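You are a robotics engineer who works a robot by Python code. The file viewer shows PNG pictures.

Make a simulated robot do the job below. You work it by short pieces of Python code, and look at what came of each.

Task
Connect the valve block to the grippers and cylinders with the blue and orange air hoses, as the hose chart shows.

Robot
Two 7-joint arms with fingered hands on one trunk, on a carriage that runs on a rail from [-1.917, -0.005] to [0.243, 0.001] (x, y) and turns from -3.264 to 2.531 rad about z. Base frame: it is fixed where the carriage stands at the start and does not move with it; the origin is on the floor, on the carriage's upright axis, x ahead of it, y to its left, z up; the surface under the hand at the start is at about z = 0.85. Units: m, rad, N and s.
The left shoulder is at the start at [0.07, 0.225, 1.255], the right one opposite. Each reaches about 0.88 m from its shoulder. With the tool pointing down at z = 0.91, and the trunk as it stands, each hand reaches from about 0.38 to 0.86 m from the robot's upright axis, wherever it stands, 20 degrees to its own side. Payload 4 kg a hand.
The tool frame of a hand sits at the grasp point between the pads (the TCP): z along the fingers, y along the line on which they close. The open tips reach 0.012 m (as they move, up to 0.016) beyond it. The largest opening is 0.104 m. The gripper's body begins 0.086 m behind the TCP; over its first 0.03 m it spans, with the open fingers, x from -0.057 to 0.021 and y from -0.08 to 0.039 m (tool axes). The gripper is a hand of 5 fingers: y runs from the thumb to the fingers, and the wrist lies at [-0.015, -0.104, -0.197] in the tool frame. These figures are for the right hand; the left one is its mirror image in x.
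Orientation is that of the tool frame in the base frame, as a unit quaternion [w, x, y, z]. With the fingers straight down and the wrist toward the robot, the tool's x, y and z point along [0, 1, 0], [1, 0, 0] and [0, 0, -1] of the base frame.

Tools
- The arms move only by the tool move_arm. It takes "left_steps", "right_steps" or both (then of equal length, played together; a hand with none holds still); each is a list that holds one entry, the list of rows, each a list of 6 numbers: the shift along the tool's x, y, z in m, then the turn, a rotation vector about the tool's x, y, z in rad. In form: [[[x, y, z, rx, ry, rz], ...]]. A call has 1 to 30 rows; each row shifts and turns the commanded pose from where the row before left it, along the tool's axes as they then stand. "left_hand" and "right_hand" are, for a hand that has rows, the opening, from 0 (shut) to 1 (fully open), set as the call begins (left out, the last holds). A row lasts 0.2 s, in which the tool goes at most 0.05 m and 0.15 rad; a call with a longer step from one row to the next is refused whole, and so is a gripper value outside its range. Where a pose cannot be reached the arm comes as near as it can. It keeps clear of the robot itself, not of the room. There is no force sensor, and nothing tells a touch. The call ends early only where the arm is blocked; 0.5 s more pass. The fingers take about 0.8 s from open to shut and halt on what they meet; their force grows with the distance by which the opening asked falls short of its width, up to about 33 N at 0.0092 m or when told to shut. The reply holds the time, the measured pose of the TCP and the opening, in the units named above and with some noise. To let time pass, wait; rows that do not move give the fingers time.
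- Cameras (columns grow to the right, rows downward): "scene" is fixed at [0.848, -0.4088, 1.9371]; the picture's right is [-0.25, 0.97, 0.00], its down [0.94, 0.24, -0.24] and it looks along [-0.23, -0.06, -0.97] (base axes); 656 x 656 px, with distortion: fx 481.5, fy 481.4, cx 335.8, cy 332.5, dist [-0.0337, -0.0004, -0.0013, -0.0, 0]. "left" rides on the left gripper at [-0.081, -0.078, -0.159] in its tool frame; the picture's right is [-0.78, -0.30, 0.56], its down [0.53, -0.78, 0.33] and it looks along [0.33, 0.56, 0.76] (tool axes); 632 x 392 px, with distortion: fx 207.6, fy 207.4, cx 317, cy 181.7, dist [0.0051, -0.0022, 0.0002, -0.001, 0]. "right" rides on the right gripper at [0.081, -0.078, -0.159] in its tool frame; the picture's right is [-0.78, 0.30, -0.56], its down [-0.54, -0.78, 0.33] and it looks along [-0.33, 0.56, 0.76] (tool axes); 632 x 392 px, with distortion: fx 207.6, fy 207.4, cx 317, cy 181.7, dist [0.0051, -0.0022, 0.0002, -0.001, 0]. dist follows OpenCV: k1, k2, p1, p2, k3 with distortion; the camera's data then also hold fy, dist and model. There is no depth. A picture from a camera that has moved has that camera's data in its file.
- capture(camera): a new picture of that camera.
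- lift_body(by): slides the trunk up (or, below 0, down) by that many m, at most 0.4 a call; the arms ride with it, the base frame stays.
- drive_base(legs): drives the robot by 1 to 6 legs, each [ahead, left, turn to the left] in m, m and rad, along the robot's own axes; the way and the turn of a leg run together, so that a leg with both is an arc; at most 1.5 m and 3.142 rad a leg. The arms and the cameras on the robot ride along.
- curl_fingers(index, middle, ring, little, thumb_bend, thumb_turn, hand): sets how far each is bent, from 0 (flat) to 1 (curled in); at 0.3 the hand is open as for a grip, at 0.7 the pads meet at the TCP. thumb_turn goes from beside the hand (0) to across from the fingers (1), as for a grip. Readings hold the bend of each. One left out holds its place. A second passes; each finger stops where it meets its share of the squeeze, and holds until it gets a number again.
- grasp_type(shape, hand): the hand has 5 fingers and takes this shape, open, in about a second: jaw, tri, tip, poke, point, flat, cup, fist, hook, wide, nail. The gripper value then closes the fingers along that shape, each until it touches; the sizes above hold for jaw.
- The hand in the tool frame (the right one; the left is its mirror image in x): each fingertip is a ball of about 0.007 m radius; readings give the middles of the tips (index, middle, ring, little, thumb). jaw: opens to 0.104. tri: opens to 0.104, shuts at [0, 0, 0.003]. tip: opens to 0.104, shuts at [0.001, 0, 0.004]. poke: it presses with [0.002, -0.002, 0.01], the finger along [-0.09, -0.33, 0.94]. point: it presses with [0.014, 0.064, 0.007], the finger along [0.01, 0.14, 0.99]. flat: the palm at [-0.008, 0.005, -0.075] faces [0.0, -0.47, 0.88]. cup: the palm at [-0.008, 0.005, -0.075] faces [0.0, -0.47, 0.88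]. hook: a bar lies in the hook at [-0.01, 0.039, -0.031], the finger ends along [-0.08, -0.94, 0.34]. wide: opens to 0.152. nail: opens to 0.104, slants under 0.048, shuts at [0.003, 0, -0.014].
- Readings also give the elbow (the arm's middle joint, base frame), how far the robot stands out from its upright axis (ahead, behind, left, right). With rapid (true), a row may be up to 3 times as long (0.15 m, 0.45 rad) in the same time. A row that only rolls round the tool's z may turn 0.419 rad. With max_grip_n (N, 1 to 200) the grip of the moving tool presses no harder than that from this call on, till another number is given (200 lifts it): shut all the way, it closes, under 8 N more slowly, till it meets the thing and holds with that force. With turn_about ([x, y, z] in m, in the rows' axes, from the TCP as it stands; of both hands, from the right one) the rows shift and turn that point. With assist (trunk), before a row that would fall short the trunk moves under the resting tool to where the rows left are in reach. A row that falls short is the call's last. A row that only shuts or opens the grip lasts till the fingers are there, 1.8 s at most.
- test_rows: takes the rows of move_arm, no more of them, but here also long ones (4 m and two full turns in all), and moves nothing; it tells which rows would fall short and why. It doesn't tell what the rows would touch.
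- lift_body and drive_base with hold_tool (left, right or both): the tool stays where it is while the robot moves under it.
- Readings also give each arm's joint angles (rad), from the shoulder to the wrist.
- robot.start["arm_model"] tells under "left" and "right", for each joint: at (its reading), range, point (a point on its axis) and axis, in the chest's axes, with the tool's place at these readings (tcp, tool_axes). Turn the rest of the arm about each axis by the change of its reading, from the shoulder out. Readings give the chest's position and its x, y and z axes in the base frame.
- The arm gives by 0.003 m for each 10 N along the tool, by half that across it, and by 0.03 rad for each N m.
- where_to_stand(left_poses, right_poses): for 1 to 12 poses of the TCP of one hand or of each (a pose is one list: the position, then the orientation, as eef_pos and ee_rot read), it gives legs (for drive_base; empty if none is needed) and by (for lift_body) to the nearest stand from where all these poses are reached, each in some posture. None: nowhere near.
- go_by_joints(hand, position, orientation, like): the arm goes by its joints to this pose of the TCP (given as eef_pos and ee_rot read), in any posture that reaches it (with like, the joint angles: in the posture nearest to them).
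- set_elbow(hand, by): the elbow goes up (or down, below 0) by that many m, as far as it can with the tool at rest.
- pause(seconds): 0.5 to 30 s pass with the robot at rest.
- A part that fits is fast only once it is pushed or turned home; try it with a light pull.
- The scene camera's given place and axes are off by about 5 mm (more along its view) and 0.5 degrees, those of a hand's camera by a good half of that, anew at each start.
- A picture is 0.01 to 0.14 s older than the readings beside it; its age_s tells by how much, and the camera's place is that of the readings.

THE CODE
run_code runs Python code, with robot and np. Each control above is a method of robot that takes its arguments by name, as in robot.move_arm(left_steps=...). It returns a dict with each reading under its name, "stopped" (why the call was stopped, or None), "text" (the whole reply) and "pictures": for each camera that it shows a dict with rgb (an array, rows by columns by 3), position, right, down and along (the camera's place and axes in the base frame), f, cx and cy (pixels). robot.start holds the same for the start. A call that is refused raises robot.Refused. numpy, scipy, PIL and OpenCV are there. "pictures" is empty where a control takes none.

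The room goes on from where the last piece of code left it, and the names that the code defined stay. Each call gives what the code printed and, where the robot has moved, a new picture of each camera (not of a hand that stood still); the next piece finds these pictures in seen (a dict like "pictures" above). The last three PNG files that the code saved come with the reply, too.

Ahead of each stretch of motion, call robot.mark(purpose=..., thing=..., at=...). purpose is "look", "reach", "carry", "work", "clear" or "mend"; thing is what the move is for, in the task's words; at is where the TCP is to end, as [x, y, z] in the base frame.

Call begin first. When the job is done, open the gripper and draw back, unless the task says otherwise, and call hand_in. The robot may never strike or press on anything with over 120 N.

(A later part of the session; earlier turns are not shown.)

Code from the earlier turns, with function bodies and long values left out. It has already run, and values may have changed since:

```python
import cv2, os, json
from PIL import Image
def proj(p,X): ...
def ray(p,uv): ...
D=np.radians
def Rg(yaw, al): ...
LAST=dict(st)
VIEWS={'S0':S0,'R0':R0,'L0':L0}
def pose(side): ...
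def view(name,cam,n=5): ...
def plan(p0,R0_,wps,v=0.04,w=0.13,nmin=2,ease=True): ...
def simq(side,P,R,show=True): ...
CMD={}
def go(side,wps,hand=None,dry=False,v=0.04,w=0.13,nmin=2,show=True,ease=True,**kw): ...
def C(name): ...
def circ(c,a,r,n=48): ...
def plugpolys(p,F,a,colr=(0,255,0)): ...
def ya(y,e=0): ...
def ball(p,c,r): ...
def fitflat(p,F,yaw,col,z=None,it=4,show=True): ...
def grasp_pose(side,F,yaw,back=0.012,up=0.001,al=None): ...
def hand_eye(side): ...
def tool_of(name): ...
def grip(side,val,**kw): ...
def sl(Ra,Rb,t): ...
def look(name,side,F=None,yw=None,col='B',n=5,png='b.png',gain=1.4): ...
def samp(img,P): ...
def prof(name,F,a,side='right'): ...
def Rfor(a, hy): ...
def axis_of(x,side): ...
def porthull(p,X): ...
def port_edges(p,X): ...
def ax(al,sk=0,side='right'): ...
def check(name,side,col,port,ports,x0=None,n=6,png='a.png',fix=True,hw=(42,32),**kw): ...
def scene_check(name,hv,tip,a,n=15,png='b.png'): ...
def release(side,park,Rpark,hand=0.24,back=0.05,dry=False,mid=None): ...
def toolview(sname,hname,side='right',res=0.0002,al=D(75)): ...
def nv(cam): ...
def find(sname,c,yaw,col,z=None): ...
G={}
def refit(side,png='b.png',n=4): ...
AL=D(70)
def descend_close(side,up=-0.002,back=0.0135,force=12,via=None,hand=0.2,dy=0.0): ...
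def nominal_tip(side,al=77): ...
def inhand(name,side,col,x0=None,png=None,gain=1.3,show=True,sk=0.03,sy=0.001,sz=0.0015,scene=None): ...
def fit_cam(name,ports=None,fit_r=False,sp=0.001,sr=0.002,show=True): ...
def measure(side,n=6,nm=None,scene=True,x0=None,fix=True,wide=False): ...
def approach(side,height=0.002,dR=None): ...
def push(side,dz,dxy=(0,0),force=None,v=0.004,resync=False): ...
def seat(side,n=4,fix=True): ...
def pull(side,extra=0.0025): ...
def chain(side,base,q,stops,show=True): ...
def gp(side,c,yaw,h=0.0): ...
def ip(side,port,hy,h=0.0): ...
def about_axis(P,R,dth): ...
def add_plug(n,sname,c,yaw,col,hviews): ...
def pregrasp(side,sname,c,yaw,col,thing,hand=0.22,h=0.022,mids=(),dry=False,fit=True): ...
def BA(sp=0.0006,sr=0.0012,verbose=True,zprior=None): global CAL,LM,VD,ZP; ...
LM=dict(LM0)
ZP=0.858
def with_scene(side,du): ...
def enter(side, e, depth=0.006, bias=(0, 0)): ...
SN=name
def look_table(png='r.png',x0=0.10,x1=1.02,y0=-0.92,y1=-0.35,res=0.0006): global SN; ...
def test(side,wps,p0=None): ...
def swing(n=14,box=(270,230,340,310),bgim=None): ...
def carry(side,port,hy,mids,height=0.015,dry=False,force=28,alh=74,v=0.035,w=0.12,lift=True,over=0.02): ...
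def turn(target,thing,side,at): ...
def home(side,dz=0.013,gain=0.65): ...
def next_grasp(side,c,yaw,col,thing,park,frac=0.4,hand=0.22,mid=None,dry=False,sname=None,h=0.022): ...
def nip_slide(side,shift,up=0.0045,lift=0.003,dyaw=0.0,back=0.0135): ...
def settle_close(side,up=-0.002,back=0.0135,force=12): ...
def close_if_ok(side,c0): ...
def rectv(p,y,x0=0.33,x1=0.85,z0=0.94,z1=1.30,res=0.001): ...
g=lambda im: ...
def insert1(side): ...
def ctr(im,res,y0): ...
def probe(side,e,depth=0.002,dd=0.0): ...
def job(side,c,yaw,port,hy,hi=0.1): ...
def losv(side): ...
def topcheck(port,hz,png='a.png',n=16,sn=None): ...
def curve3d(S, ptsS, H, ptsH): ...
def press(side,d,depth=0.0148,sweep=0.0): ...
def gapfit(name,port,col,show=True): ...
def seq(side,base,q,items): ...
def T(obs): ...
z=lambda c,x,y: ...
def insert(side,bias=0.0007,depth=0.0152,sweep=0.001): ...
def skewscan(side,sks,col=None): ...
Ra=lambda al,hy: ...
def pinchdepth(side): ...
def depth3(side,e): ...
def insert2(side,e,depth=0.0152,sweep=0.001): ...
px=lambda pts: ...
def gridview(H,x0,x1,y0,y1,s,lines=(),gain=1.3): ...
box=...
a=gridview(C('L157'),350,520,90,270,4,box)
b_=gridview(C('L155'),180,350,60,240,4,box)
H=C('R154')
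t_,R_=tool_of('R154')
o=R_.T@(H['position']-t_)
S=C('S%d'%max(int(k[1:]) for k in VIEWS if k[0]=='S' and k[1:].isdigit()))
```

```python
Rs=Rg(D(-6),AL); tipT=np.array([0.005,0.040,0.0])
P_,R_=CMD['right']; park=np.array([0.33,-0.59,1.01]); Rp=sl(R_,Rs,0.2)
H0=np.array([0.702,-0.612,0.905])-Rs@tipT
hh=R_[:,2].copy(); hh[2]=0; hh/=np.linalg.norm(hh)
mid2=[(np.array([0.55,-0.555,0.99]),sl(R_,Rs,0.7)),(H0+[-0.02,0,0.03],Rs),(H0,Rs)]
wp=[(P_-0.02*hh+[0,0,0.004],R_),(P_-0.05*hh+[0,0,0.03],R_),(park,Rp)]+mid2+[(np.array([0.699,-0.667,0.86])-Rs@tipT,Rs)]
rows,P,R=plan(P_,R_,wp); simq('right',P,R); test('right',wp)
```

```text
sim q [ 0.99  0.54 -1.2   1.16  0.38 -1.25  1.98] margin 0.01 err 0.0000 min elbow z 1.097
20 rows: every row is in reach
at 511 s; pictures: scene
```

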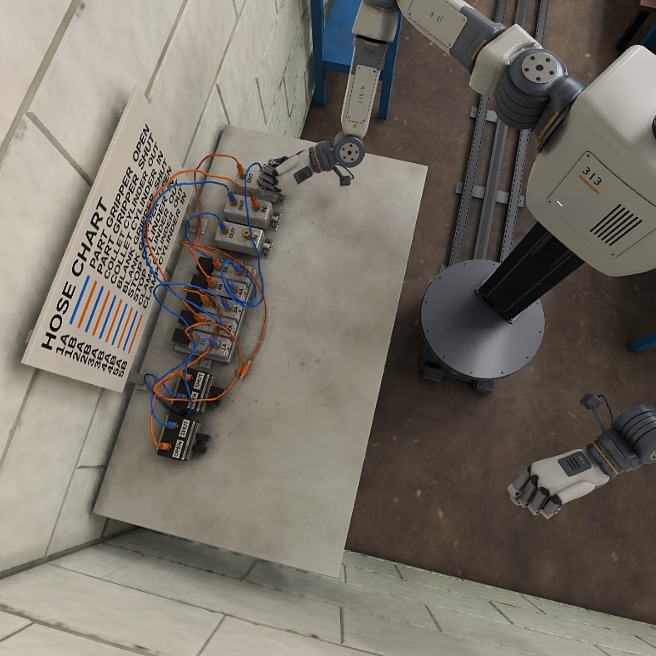

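```python
park=np.array([0.33,-0.635,0.985]); Rp=sl(R_,Rs,0.15)
mid2=[(np.array([0.54,-0.585,0.98]),sl(R_,Rs,0.65)),(H0+[-0.025,0,0.025],sl(R_,Rs,0.97)),(H0,Rs)]
wp=[(P_-0.02*hh+[0,0,0.004],R_),(P_-0.05*hh+[0,0,0.03],R_),(park,Rp)]+mid2
rows,P,R=plan(P_,R_,wp); simq('right',P,R); test('right',wp)
robot.mark(purpose='clear',thing='plug in STOP CYLINDER IN',at=park.tolist())
release('right',park,Rp,hand=0.2)
robot.mark(purpose='reach',thing='free orange plug of the 5B hose',at=(H0+[0,-0.05,-0.045]).round(3).tolist())
go('right',mid2,hand=0.65)
print(LAST['right_fingertips'])
look_table(x0=0.15,x1=0.85,y0=-0.92,y1=-0.50,res=0.00045)
G['F'],G['yaw']=find(SN,(0.704,-0.65),D(-14),'O') if False else (np.array([0.71616,-0.6534,ZP]),D(-14.5)); G['col']='O'
nm=nv('right'); view(nm,'right',5); G['view']=nm; H=C(nm); t_,R_=tool_of(nm); print(R_@H['tips'][0]+t_)
Image.fromarray(gridview(H,220,460,60,260,5,[(circ(G['F'],ya(G['yaw']),0.0063),(0,255,0)),(circ(G['F']-0.0255*ya(G['yaw']),ya(G['yaw']),0.0063),(0,255,0))],gain=1.5)).save('a.png')
```

```text
sim q [ 1.    0.55 -1.18  1.38  0.37 -1.46  2.03] margin 0.17 err 0.0000 min elbow z 1.102
18 rows: every row is in reach
right t 514.0 [0.3331, -0.6358, 0.9879] elbow [0.0295, -0.5283, 1.2423] q [ 1.35  1.53 -2.11  2.34 -0.32 -1.48  0.94]
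right t 517.6 pos [ 0.7054 -0.5745  0.9053] err mm [ 3.9 -2.8  2. ] rot err [ 0.0004  0.001  -0.0008] gap 0.0668 elbow [0.3237, -0.5144, 1.1391] q [1.15, 0.57, -1.41, 1.36, 0.51, -1.4, 2.14]
[[-0.0003, 0.0406, -0.0001], [-0.008, -0.0048, -0.0475], [-0.0248, -0.0072, -0.0554], [-0.0361, -0.0078, -0.0616], [-0.001, -0.0419, 0.0]]
[ 0.70047535 -0.61583369  0.90527835]
at 518 s; pictures: scene, right, r.png, a.png
```

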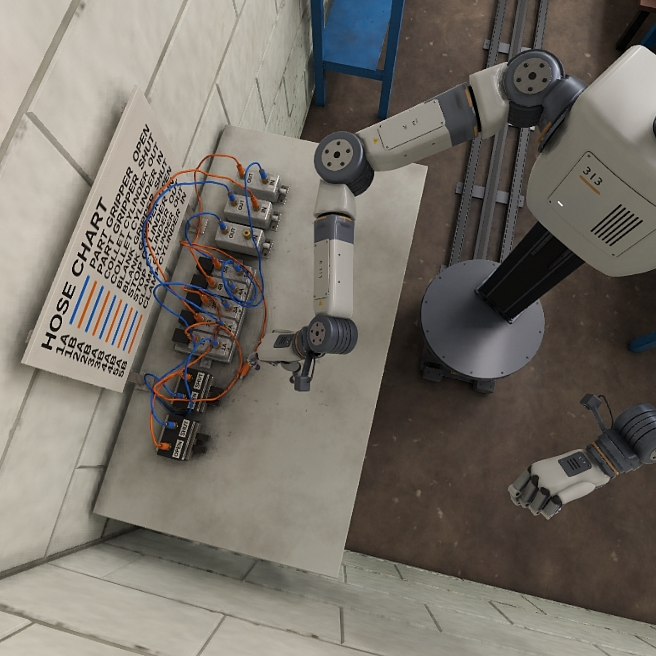

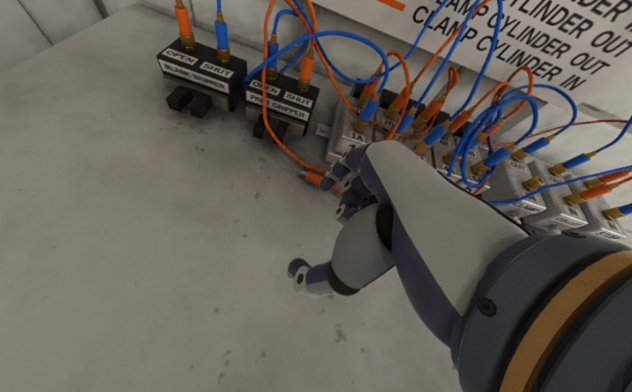

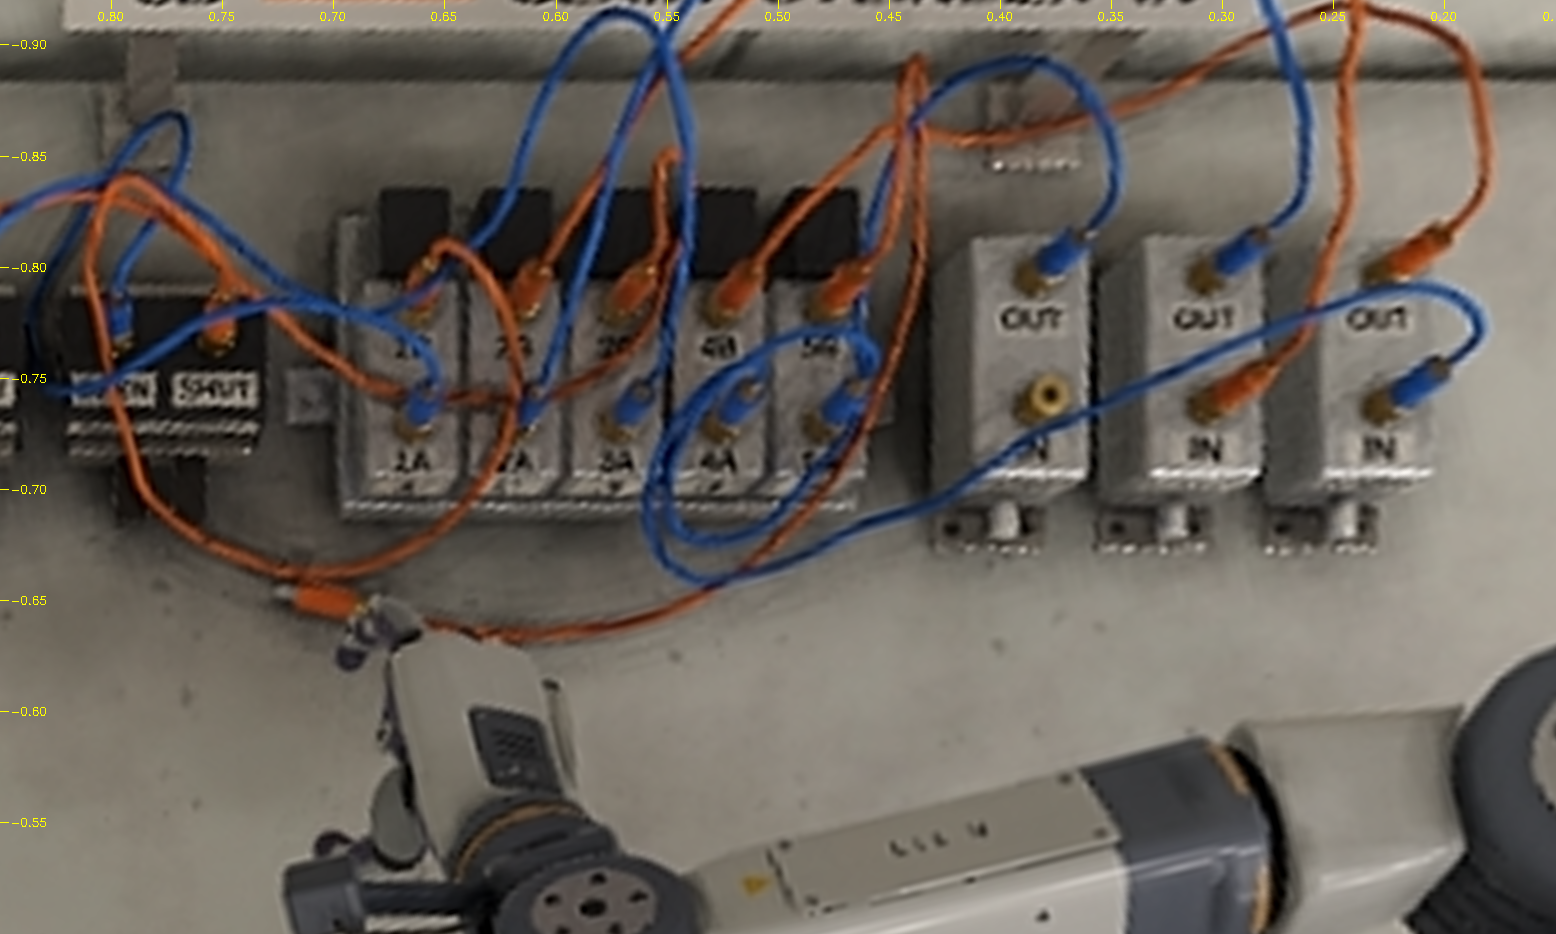

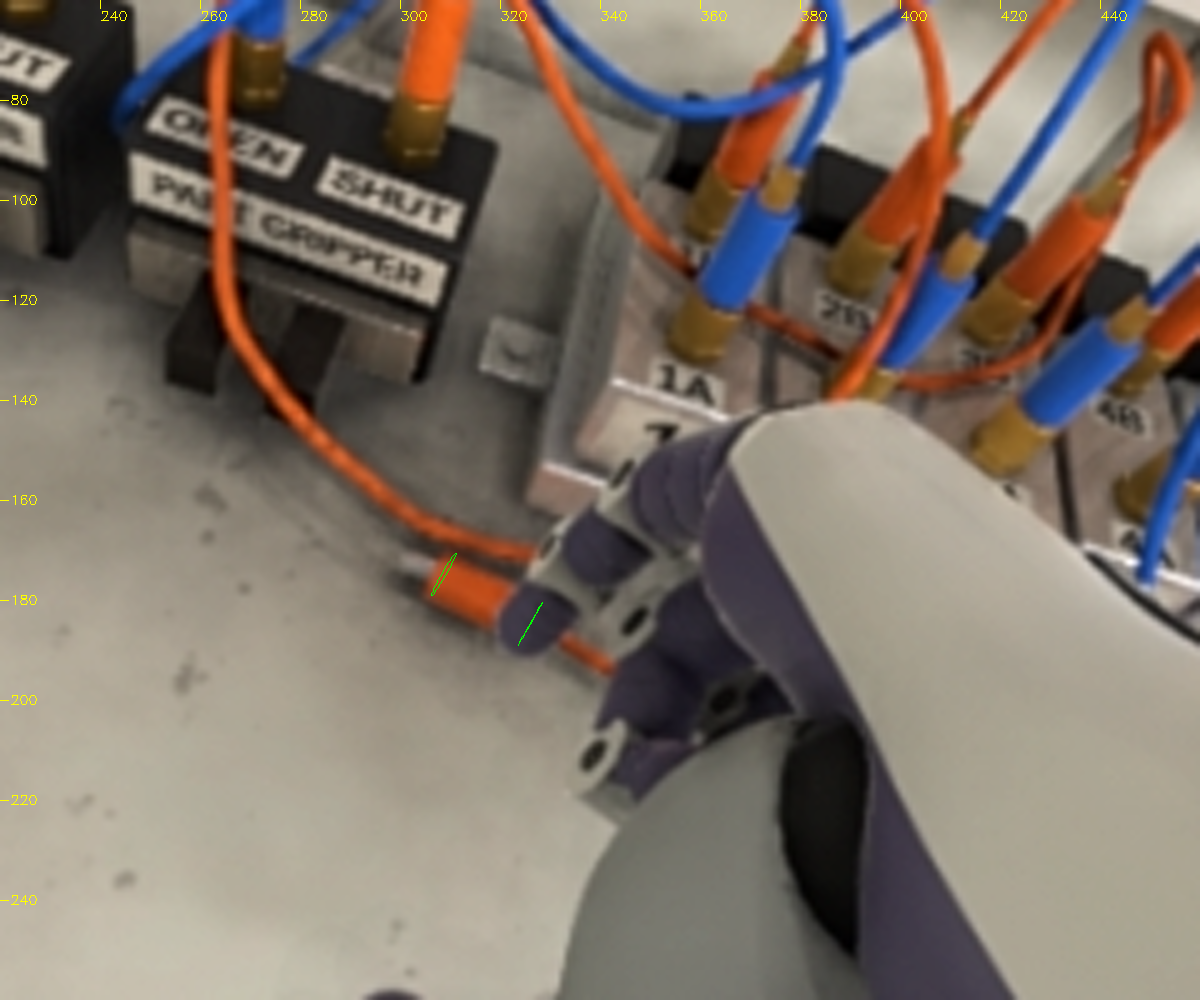

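```python
S=C(SN)
curve3d(S,[(0.76,-0.677),(0.74,-0.667),(0.725,-0.663),(0.71,-0.662),(0.695,-0.663)],H,[(265,123),(272,136),(285,149),(295,158),(304,164),(315,168.5),(326,170.5)])
o=R_.T@(H['position']-t_)
for nm_,uv,xt in [('tip',(326.8,184.5),-0.0003),('DIP pin',(329.5,169.8),0.0075),('PIP pin',(345,154.5),0.008)]:
    d=R_.T@ray(H,uv); s=(xt-o[0])/d[0]; X=o+s*d; print(nm_,(X*1e3).round(1),((R_@(X-[xt+0.0003,0,0]-H['tips'][0]))*1e3).round(1))
print(proj(H,G['F']),proj(H,G['F']+0.0095*ya(G['yaw'])))
```

```text
(0.76, -0.677) [[0.761, -0.672, 0.875]]
(0.74, -0.667) [[0.741, -0.663, 0.871]]
(0.725, -0.663) [[0.726, -0.66, 0.868]]
(0.71, -0.662) [[0.711, -0.66, 0.866]]
(0.695, -0.663) [[0.697, -0.66, 0.869]]
tip [-0.3 39.3 -3. ] [-0.9  1.4  2.7]
DIP pin [  7.5  47.7 -13.7] [-5.3 -6.5 12.8]
PIP pin [  8.   55.5 -34.2] [-13.1 -13.5  32.1]
[308.28377197 174.38371999] [301.85800401 170.71562557]
at 518 s; pictures: none, as the robot has not moved
```

```python
CMD['right']=tool_of(nm); Rs=CMD['right'][1]; tipT=H['tips'][0]
tw=[(0.698,-0.634,0.876),(0.697,-0.652,0.873),(0.6955,-0.6635,0.868),(0.695,-0.665,0.8605)]
robot.mark(purpose='reach',thing='free orange plug of the 5B hose, raked clear of the valve block',at=(np.array([0.706,-0.624,0.8605])-Rs@tipT).round(3).tolist())
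r=go('right',[(np.array(w)-Rs@tipT,Rs) for w in tw],v=0.011)
nm=nv('right'); view(nm,'right',4); H=C(nm); t_,R_=tool_of(nm); print(R_@H['tips'][0]+t_)
Image.fromarray(gridview(H,250,400,120,240,7,gain=1.6)).save('a.png')
```

```text
right t 519.7 pos [ 0.6996 -0.6233  0.8605] err mm [-0.   1.4  0. ] rot err [ 0.0008 -0.0001  0.0027] gap 0.0668 elbow [0.3209, -0.51, 1.1256] q [1.11, 0.56, -1.43, 1.17, 0.5, -1.21, 2.09]
[ 0.69699502 -0.66354254  0.86097363]
at 520 s; pictures: scene, right, a.png
```

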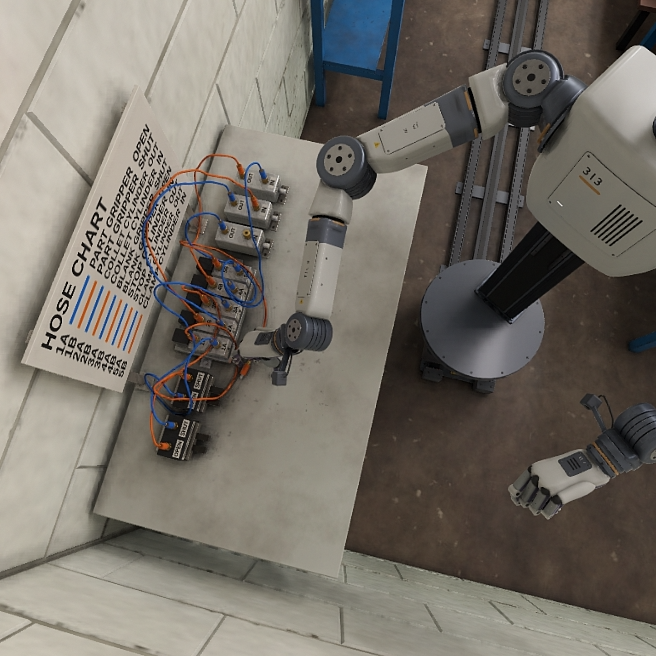

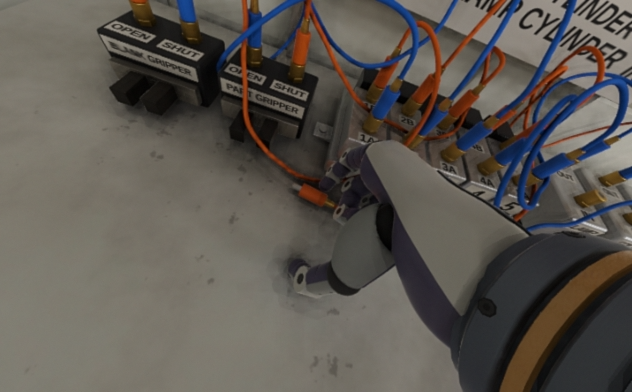

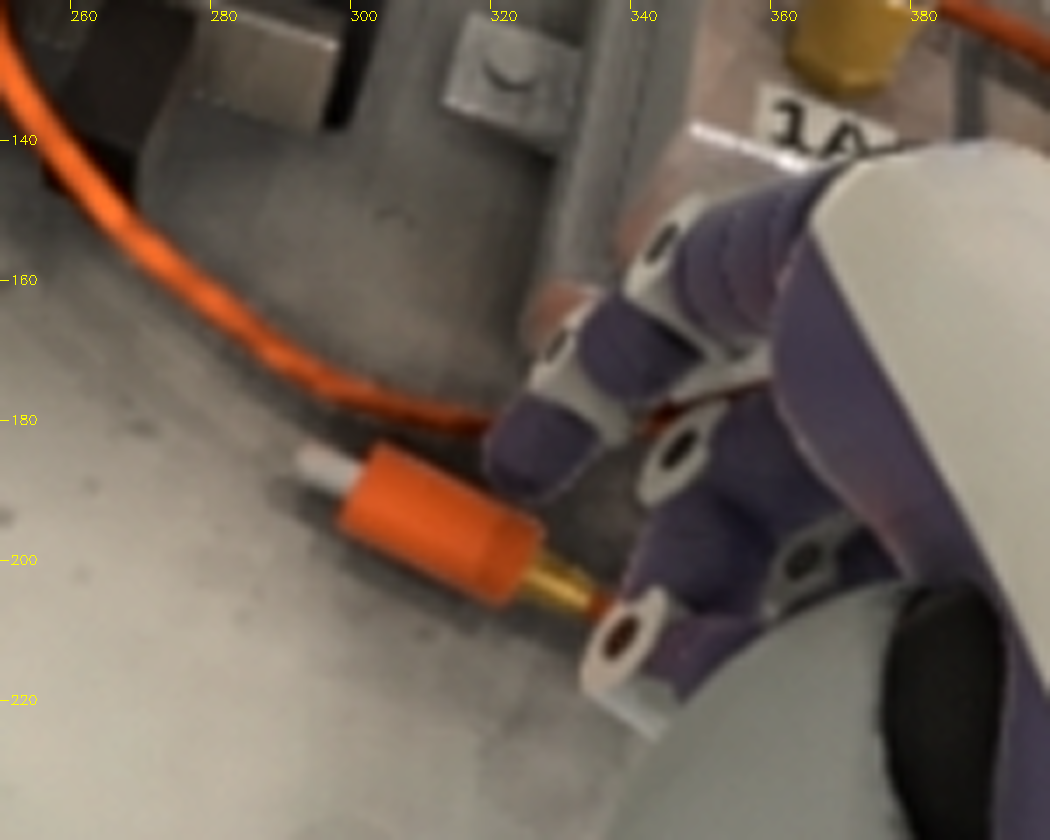

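```python
tw=[(0.7005,-0.660,0.8612),(0.705,-0.642,0.8612),(0.709,-0.621,0.8612)]
r=go('right',[(np.array(w)-Rs@tipT,Rs) for w in tw],v=0.014)
nm=nv('right'); view(nm,'right',4); G['view']=nm; H=C(nm); t_,R_=tool_of(nm); print(R_@H['tips'][0]+t_)
Image.fromarray(gridview(H,250,400,120,240,7,gain=1.6)).save('a.png')
look_table(x0=0.45,x1=0.85,y0=-0.80,y1=-0.50,res=0.0004)
```

```text
right t 521.2 pos [ 0.7136 -0.5781  0.8601] err mm [-0.   2.6 -1.1] rot err [ 0.0032 -0.0002  0.0011] gap 0.0661 elbow [0.3349, -0.5011, 1.1178] q [1.09, 0.51, -1.42, 1.22, 0.46, -1.3, 2.15]
[ 0.7078671  -0.61997659  0.85971532]
at 522 s; pictures: scene, right, a.png, r.png
```

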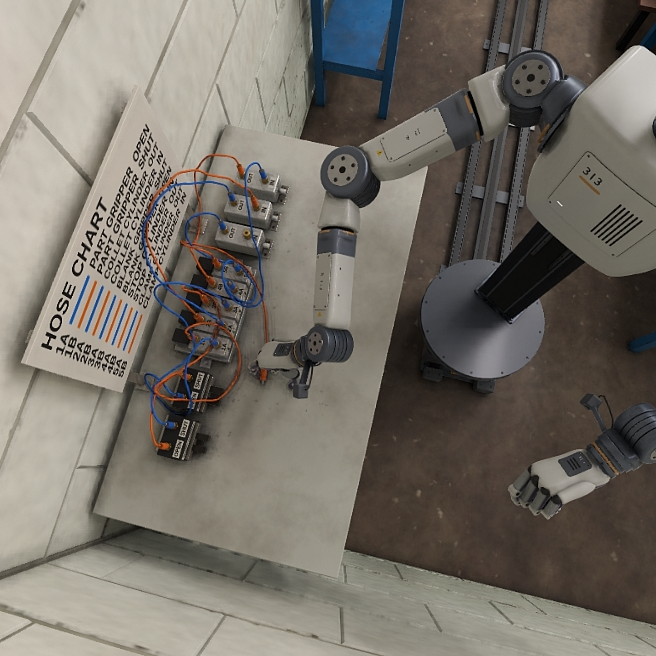

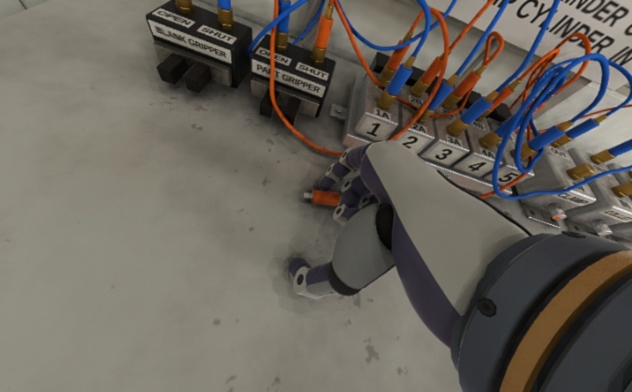

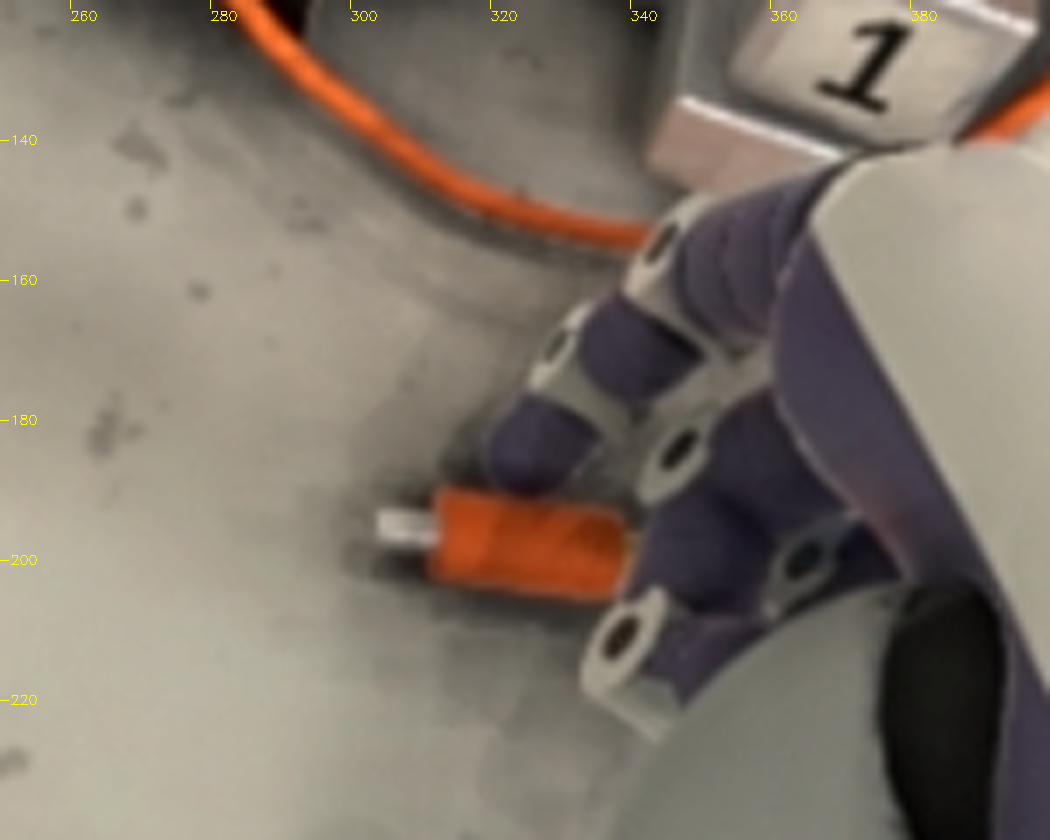

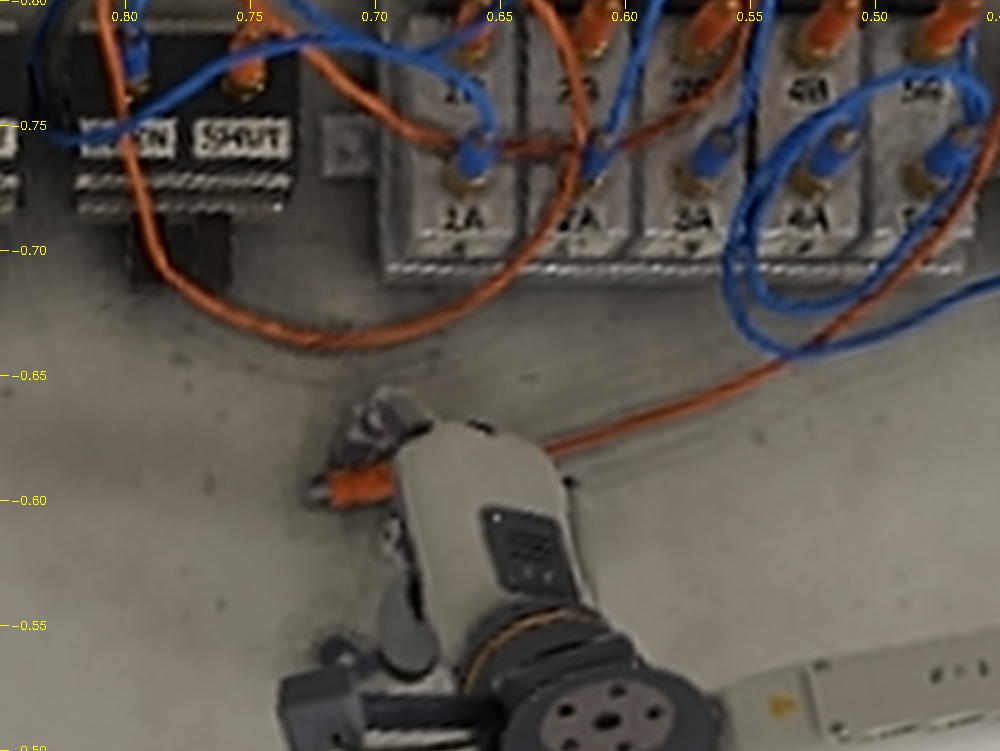

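```python
import inspect
G['F']=np.array([0.7175,-0.603,ZP]); G['yaw']=np.radians(12)
nm=refit('right')
print(G['F'],np.degrees(G['yaw']))
print(pose('right'), LAST['right_fingertips'])
Image.fromarray(robot.capture(camera='right')['pictures']['right']['rgb']).resize((1264,784),Image.LANCZOS).save('a.png')
```

```text
tool [ 0.7125 -0.5799  0.8595] vs cmd mm [-1.1  0.7 -1.7] rot [0.0007 0.0025 0.0015] tips [[0.7079, -0.6203, 0.8595], [0.714, -0.5377, 0.8593]]
F [ 0.7186 -0.6042  0.8582] yaw 10.1 centre in tool [-3.8 27.   0. ]
[ 0.71864171 -0.6041991   0.85815453] 10.063459841802857
(array([ 0.7136, -0.5781,  0.8601]), array([[ 0.93479614, -0.10500393,  0.33930864],
       [-0.0994732 , -0.99446927, -0.03370388],
       [ 0.34097105, -0.00224586, -0.94007111]])) [[-0.0003, 0.0406, -0.0001], [-0.008, -0.0048, -0.0475], [-0.0248, -0.0072, -0.0554], [-0.0361, -0.0078, -0.0616], [-0.0028, -0.0421, -0.0009]]
at 522 s; pictures: b.png, a.png
```

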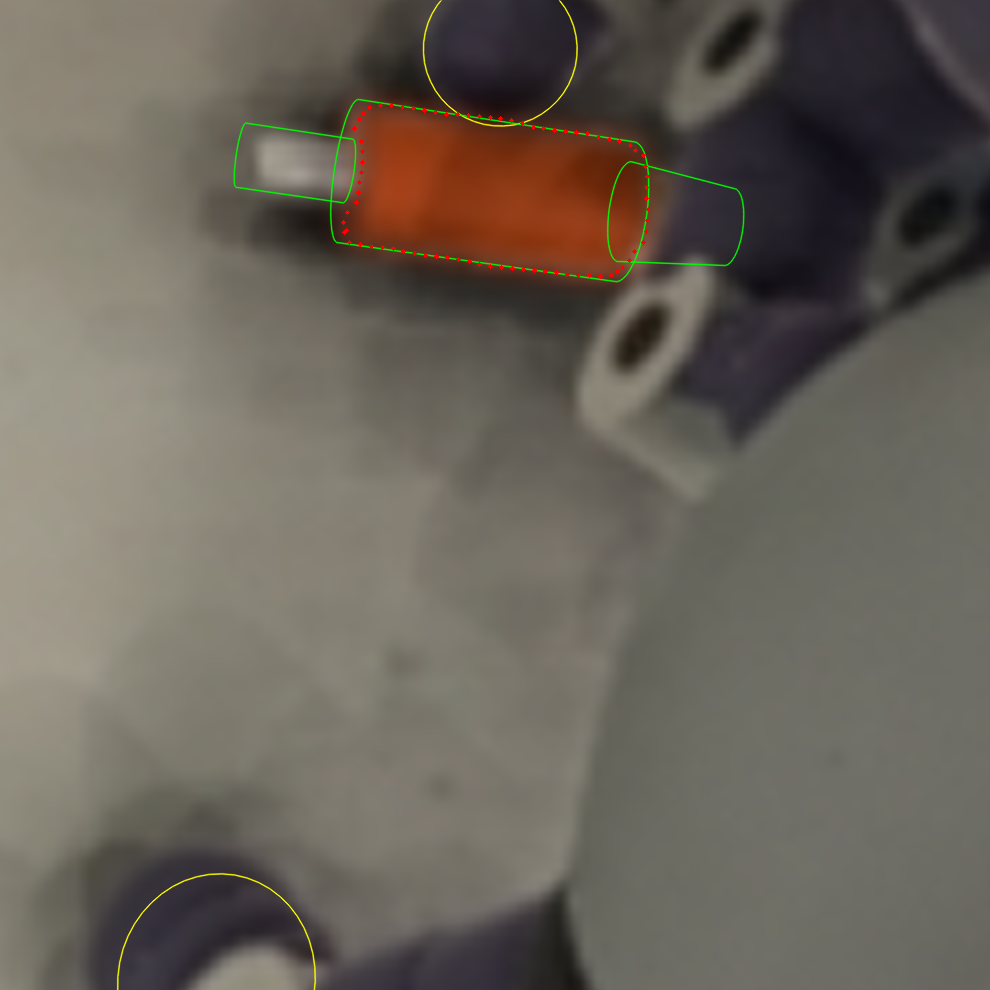

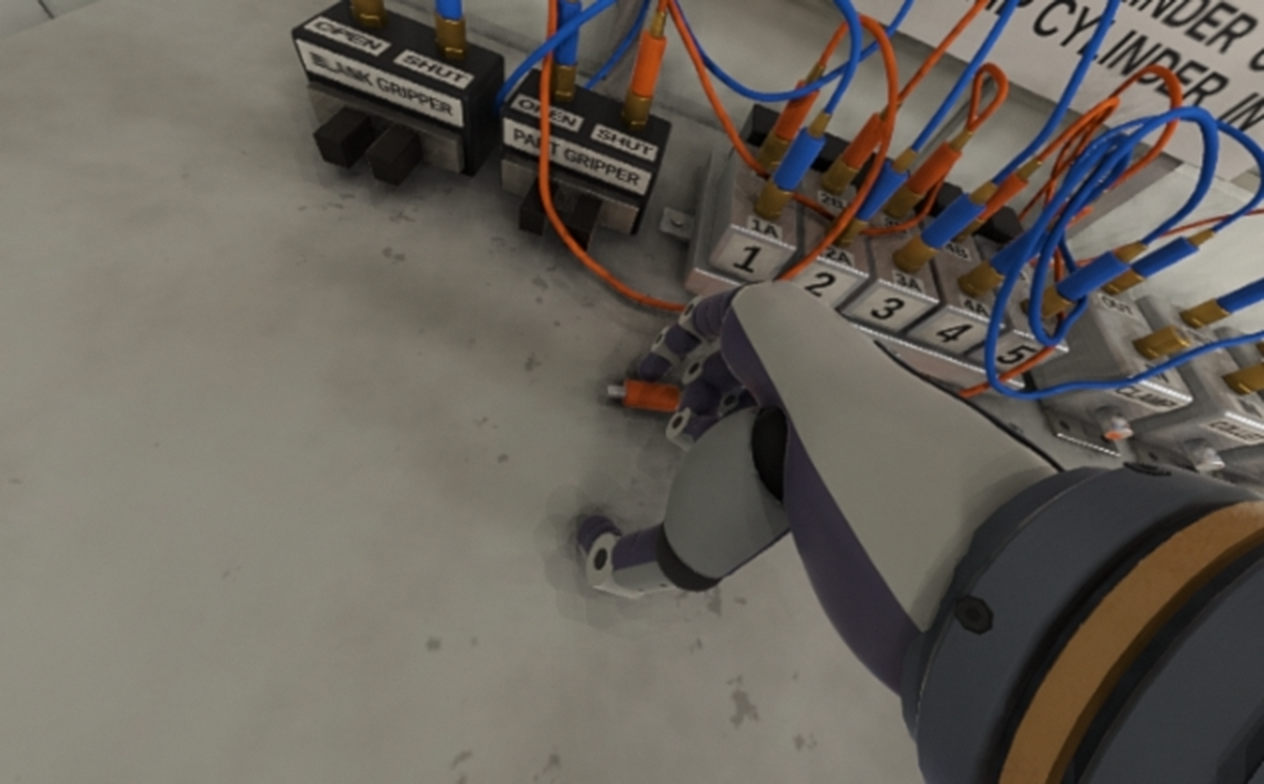

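```python
Pg,Rgp=grasp_pose('right',G['F'],G['yaw'],back=0.0135,up=-0.002)
print(Pg)
P0,R0_=CMD['right']
robot.mark(purpose='reach',thing='orange hose plug (free end of the hose from 5B)',at=Pg.round(3).tolist())
go('right',[(P0+[0,-0.008,0.016],sl(R0_,Rgp,0.3))],v=0.012)
go('right',[(Pg+[0,0,0.018],Rgp)],v=0.012,hand=0.2)
refit('right')
```

```text
[ 0.70792567 -0.6071165   0.84214378]
right t 522.8 pos [ 0.7128 -0.5876  0.8766] err mm [-0.8  1.1 -0.6] rot err [-0.0018 -0.0014  0.001 ] gap 0.0661 elbow [0.3222, -0.5093, 1.1281] q [1.12, 0.56, -1.43, 1.26, 0.5, -1.25, 2.07]
right t 524.1 pos [ 0.7084 -0.6071  0.8593] err mm [ 0.5  0.  -0.8] rot err [ 0.0016 -0.0039  0.0014] gap 0.0212 elbow [0.3036, -0.5181, 1.1279] q [1.1, 0.63, -1.44, 1.24, 0.52, -1.02, 1.89]
tool [ 0.7078 -0.6067  0.8592] vs cmd mm [-0.1  0.5 -0.9] rot [ 0.001  -0.0039  0.0019] tips [[0.7081, -0.6233, 0.8729], [0.7018, -0.5885, 0.8739]]
F [ 0.7179 -0.6053  0.8582] yaw 11.5 centre in tool [-2.8  0.7  0.1]
at 524 s; pictures: scene, right, b.png
```

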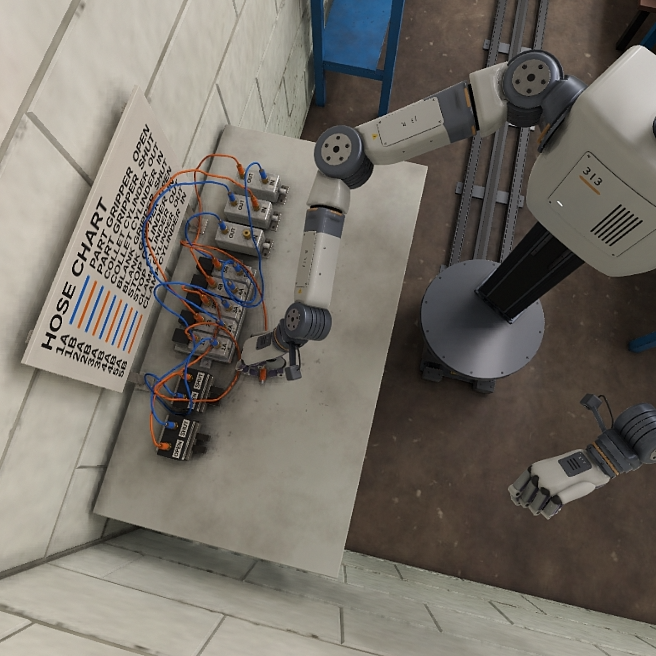

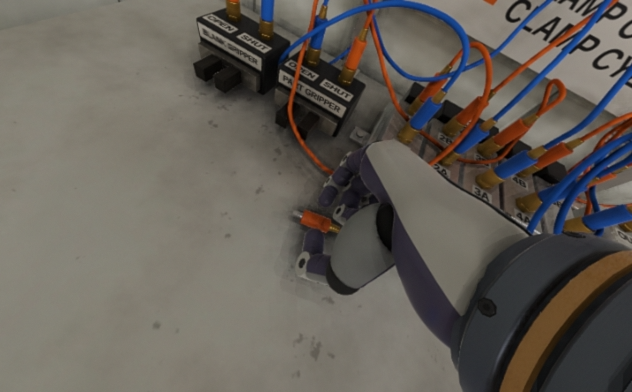

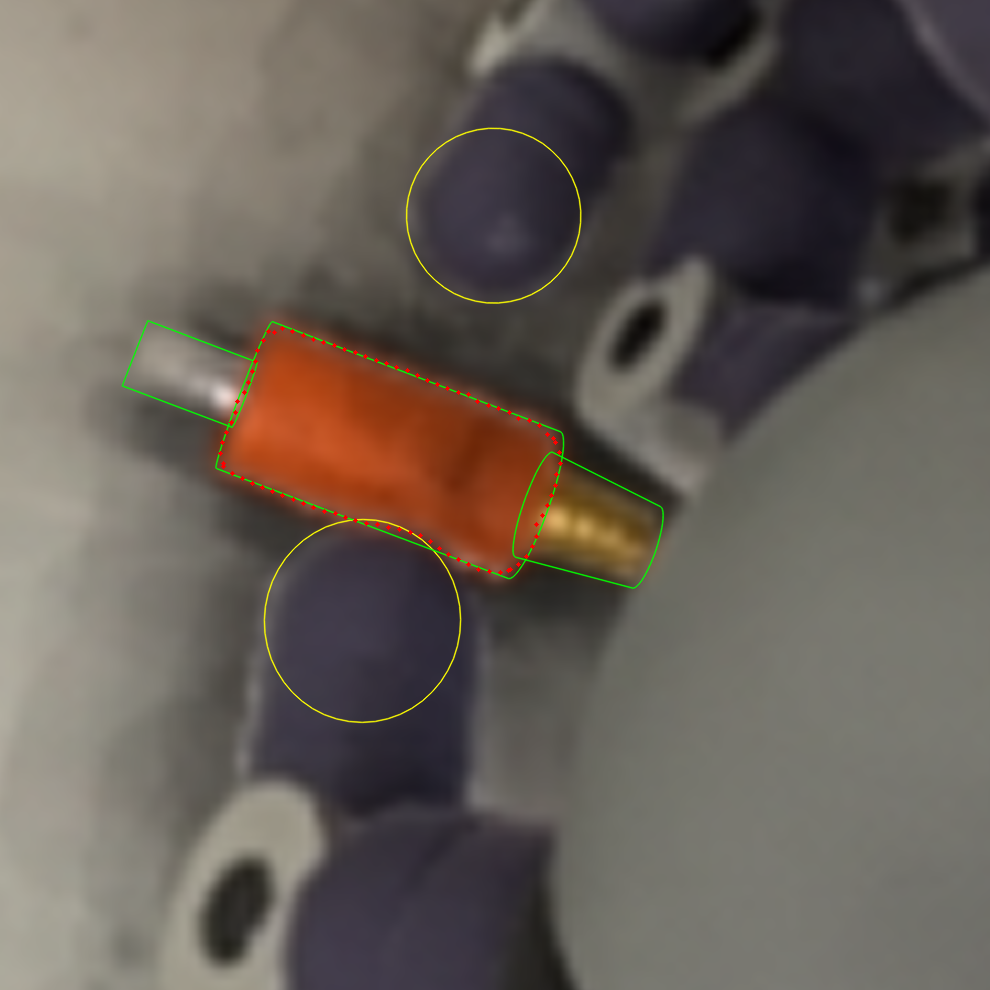

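```python
Pg,Rgp=grasp_pose('right',G['F'],G['yaw'],back=0.0135,up=-0.002)
descend_close('right',via=[(Pg+[0,0,0.008],Rgp)])
print(LAST['right_finger_gap'],LAST['right_fingertips'])
```

```text
right t 525.3 pos [ 0.7076 -0.6078  0.8438] err mm [0.4 0.7 1.7] rot err [ 0.     -0.0024 -0.0043] gap 0.021 elbow [0.3027, -0.5171, 1.127] q [1.09, 0.62, -1.48, 1.2, 0.52, -0.96, 1.89]
t 526.0 gap 0.0103 tips [[0.0035, 0.0112, -0.0132], [0.0024, -0.0139, -0.0141]] pos [0.7073, -0.6079, 0.844]
tool [ 0.7063 -0.6063  0.8432] vs cmd mm [-0.9  2.2  1.1] rot [-0.0006  0.0002 -0.0039] tips [[0.7073, -0.6175, 0.8568], [0.7011, -0.5931, 0.8573]]
F [ 0.7171 -0.6013  0.8582] yaw 12.1 centre in tool [  4.   -2.6 -14.5]
0.0103 [[0.0035, 0.0112, -0.0132], [-0.0091, -0.0041, -0.0465], [-0.0241, -0.0073, -0.0558], [-0.0361, -0.0078, -0.0616], [0.0024, -0.0139, -0.0141]]
at 526 s; pictures: scene, right, b.png
```

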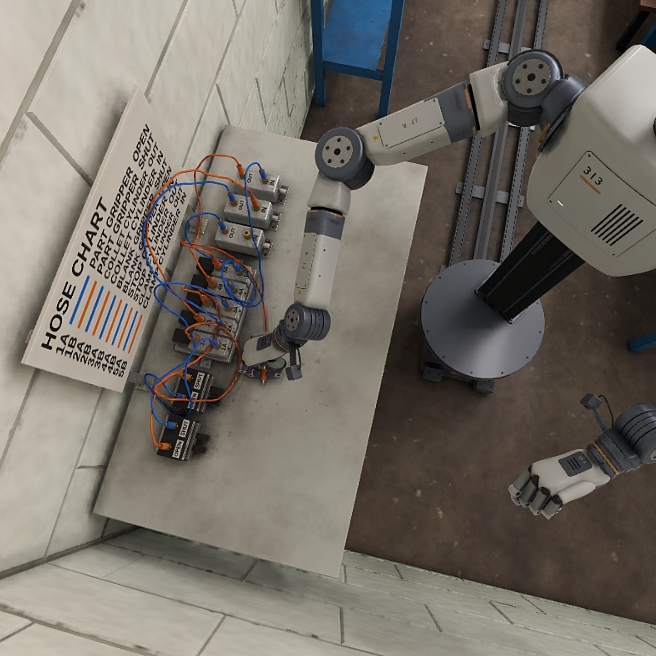

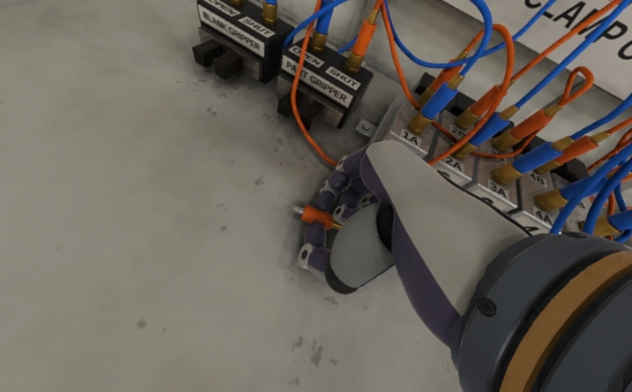

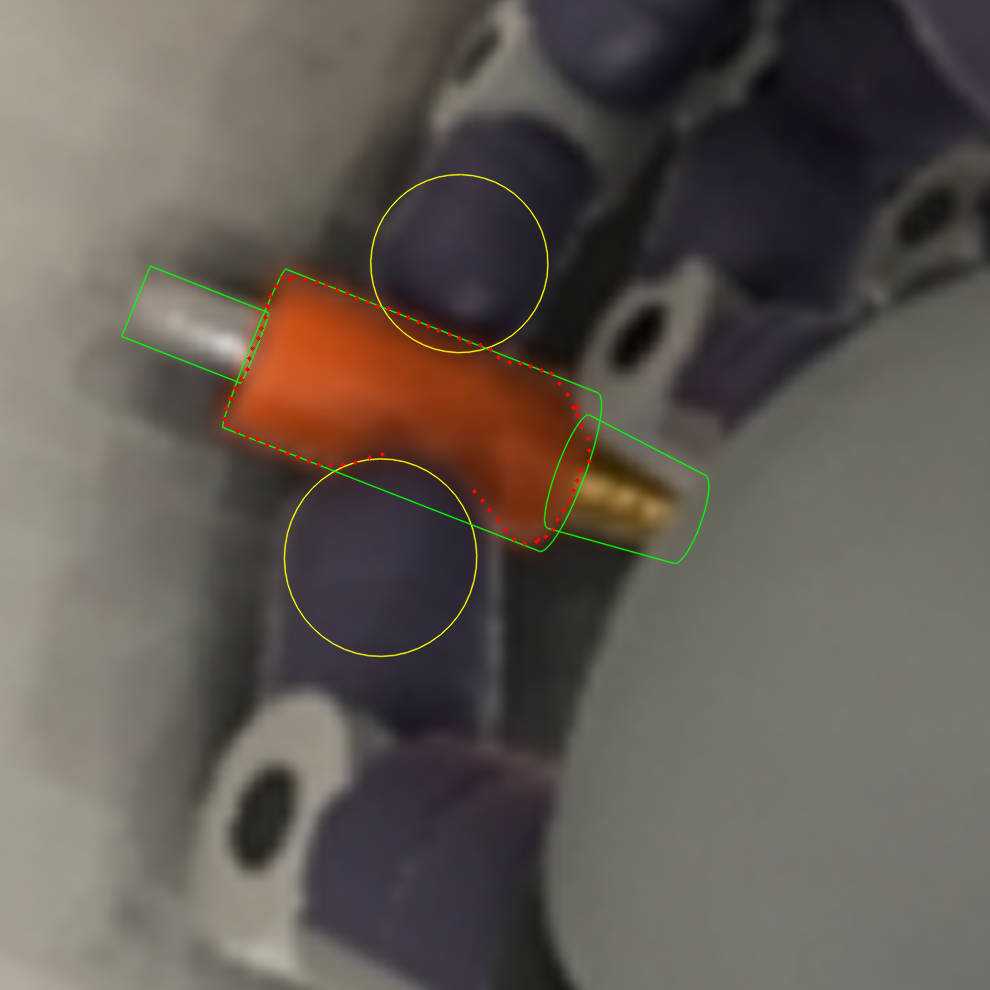

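```python
look_table('r.png',x0=0.25,x1=0.80,y0=-0.92,y1=-0.52,res=0.0004)
print({k:LM[k].round(4).tolist() for k in ['c1i','c1o','c2i','c2o','c3i','c3o','5A','5B','4A']})
```

```text
{'c1i': [0.4038, -0.7232, 0.9177], 'c1o': [0.4038, -0.7793, 0.9177], 'c2i': [0.3286, -0.7236, 0.9177], 'c2o': [0.3287, -0.7795, 0.9177], 'c3i': [0.2539, -0.7234, 0.9177], 'c3o': [0.2538, -0.7793, 0.9177], '5A': [0.4961, -0.715, 0.9207], '5B': [0.4962, -0.7636, 0.9207], '4A': [0.5399, -0.715, 0.9207]}
at 526 s; pictures: r.png
```

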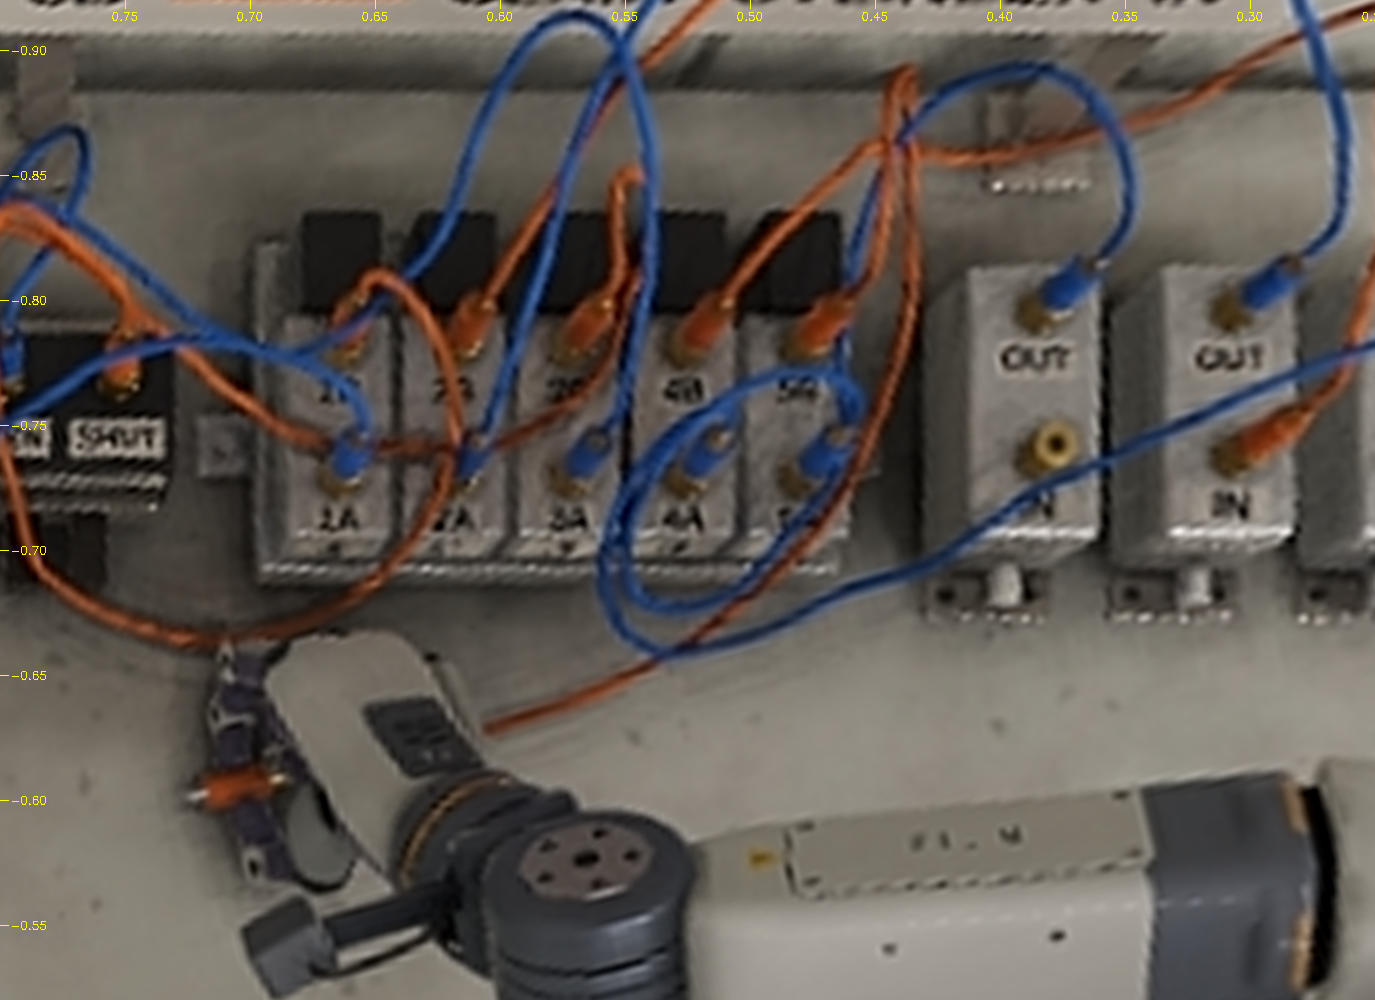

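```python
P0,R0_=CMD['right']; hy=-93; Rd=Ra(74,hy)
Pt=np.array([0.406,-0.668,0.937])-Rd@nominal_tip('right'); print(Pt)
wp=[(P0+[0,0,0.025],R0_),(np.array([0.665,-0.578,0.925]),sl(R0_,Rd,0.22)),(np.array([0.575,-0.565,0.965]),sl(R0_,Rd,0.55)),(np.array([0.47,-0.59,0.972]),sl(R0_,Rd,0.87)),(np.array([0.415,-0.635,0.965]),Rd),(Pt,Rd)]
rows,P,R=plan(P0,R0_,wp,0.035,0.12); print(len(rows)); simq('right',P,R); test('right',wp)
Pp=LM['c1i']+[0,0,-0.011]-Rd@nominal_tip('right')
test('right',wp+[(Pp+[0,0,0.014],Rd),(Pp,Rd)])
```

```text
[ 0.40665856 -0.6812289   0.95884405]
20
sim q [ 0.87  1.41 -1.62  2.06 -0.51 -1.15  0.7 ] margin 0.30 err 0.0000 min elbow z 1.131
18 rows: every row is in reach
21 rows: every row is in reach
at 526 s; pictures: scene
```

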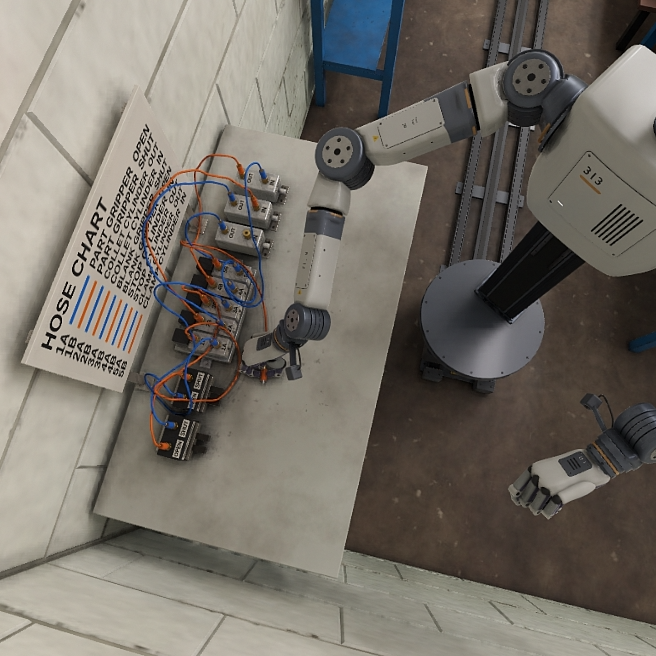

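```python
G.update(port='c1i',hy=hy,Rd=Rd)
robot.mark(purpose='carry',thing='orange hose from 5B to CLAMP CYLINDER IN',at=Pt.round(3).tolist())
go('right',wp,v=0.035,w=0.12,hand=0.0,max_grip_n=28)
e=measure('right',wide=True,scene=False)
```

```text
right t 530.8 pos [ 0.4067 -0.6809  0.9598] err mm [0.  0.3 1. ] rot err [-0.0002  0.0019 -0.0039] gap 0.0062 elbow [0.072, -0.5491, 1.2308] q [1.36, 1.39, -2.15, 2.07, -0.49, -1.2, 0.78]
R168 cam fix [-0.2 -0.6  0.  -0.8  0.8 -0. ] bias 0.04 {'c3o': (24, 0.17), 'c2i': (10, 0.1), 'c1i': (23, 0.37), '5B': (17, 0.36)}
R168 centre [  3.8  -1.8 -12.6] alpha 73.2 skew -3.4 bias -0.35 tip [25.1 -3.2 -6.2] tips [[3.7, 8.5, -14.1], [3.1, -13.1, -14.6]] axis [-0.063 -0.013 -0.998] cost 15
tool vs cmd [-1.8  2.3  1.8] | tip - port [-1.4 57.2 20.5] lateral 14.8 depth -55.2 gap 0.0062
at 531 s; pictures: scene, right, a.png
```

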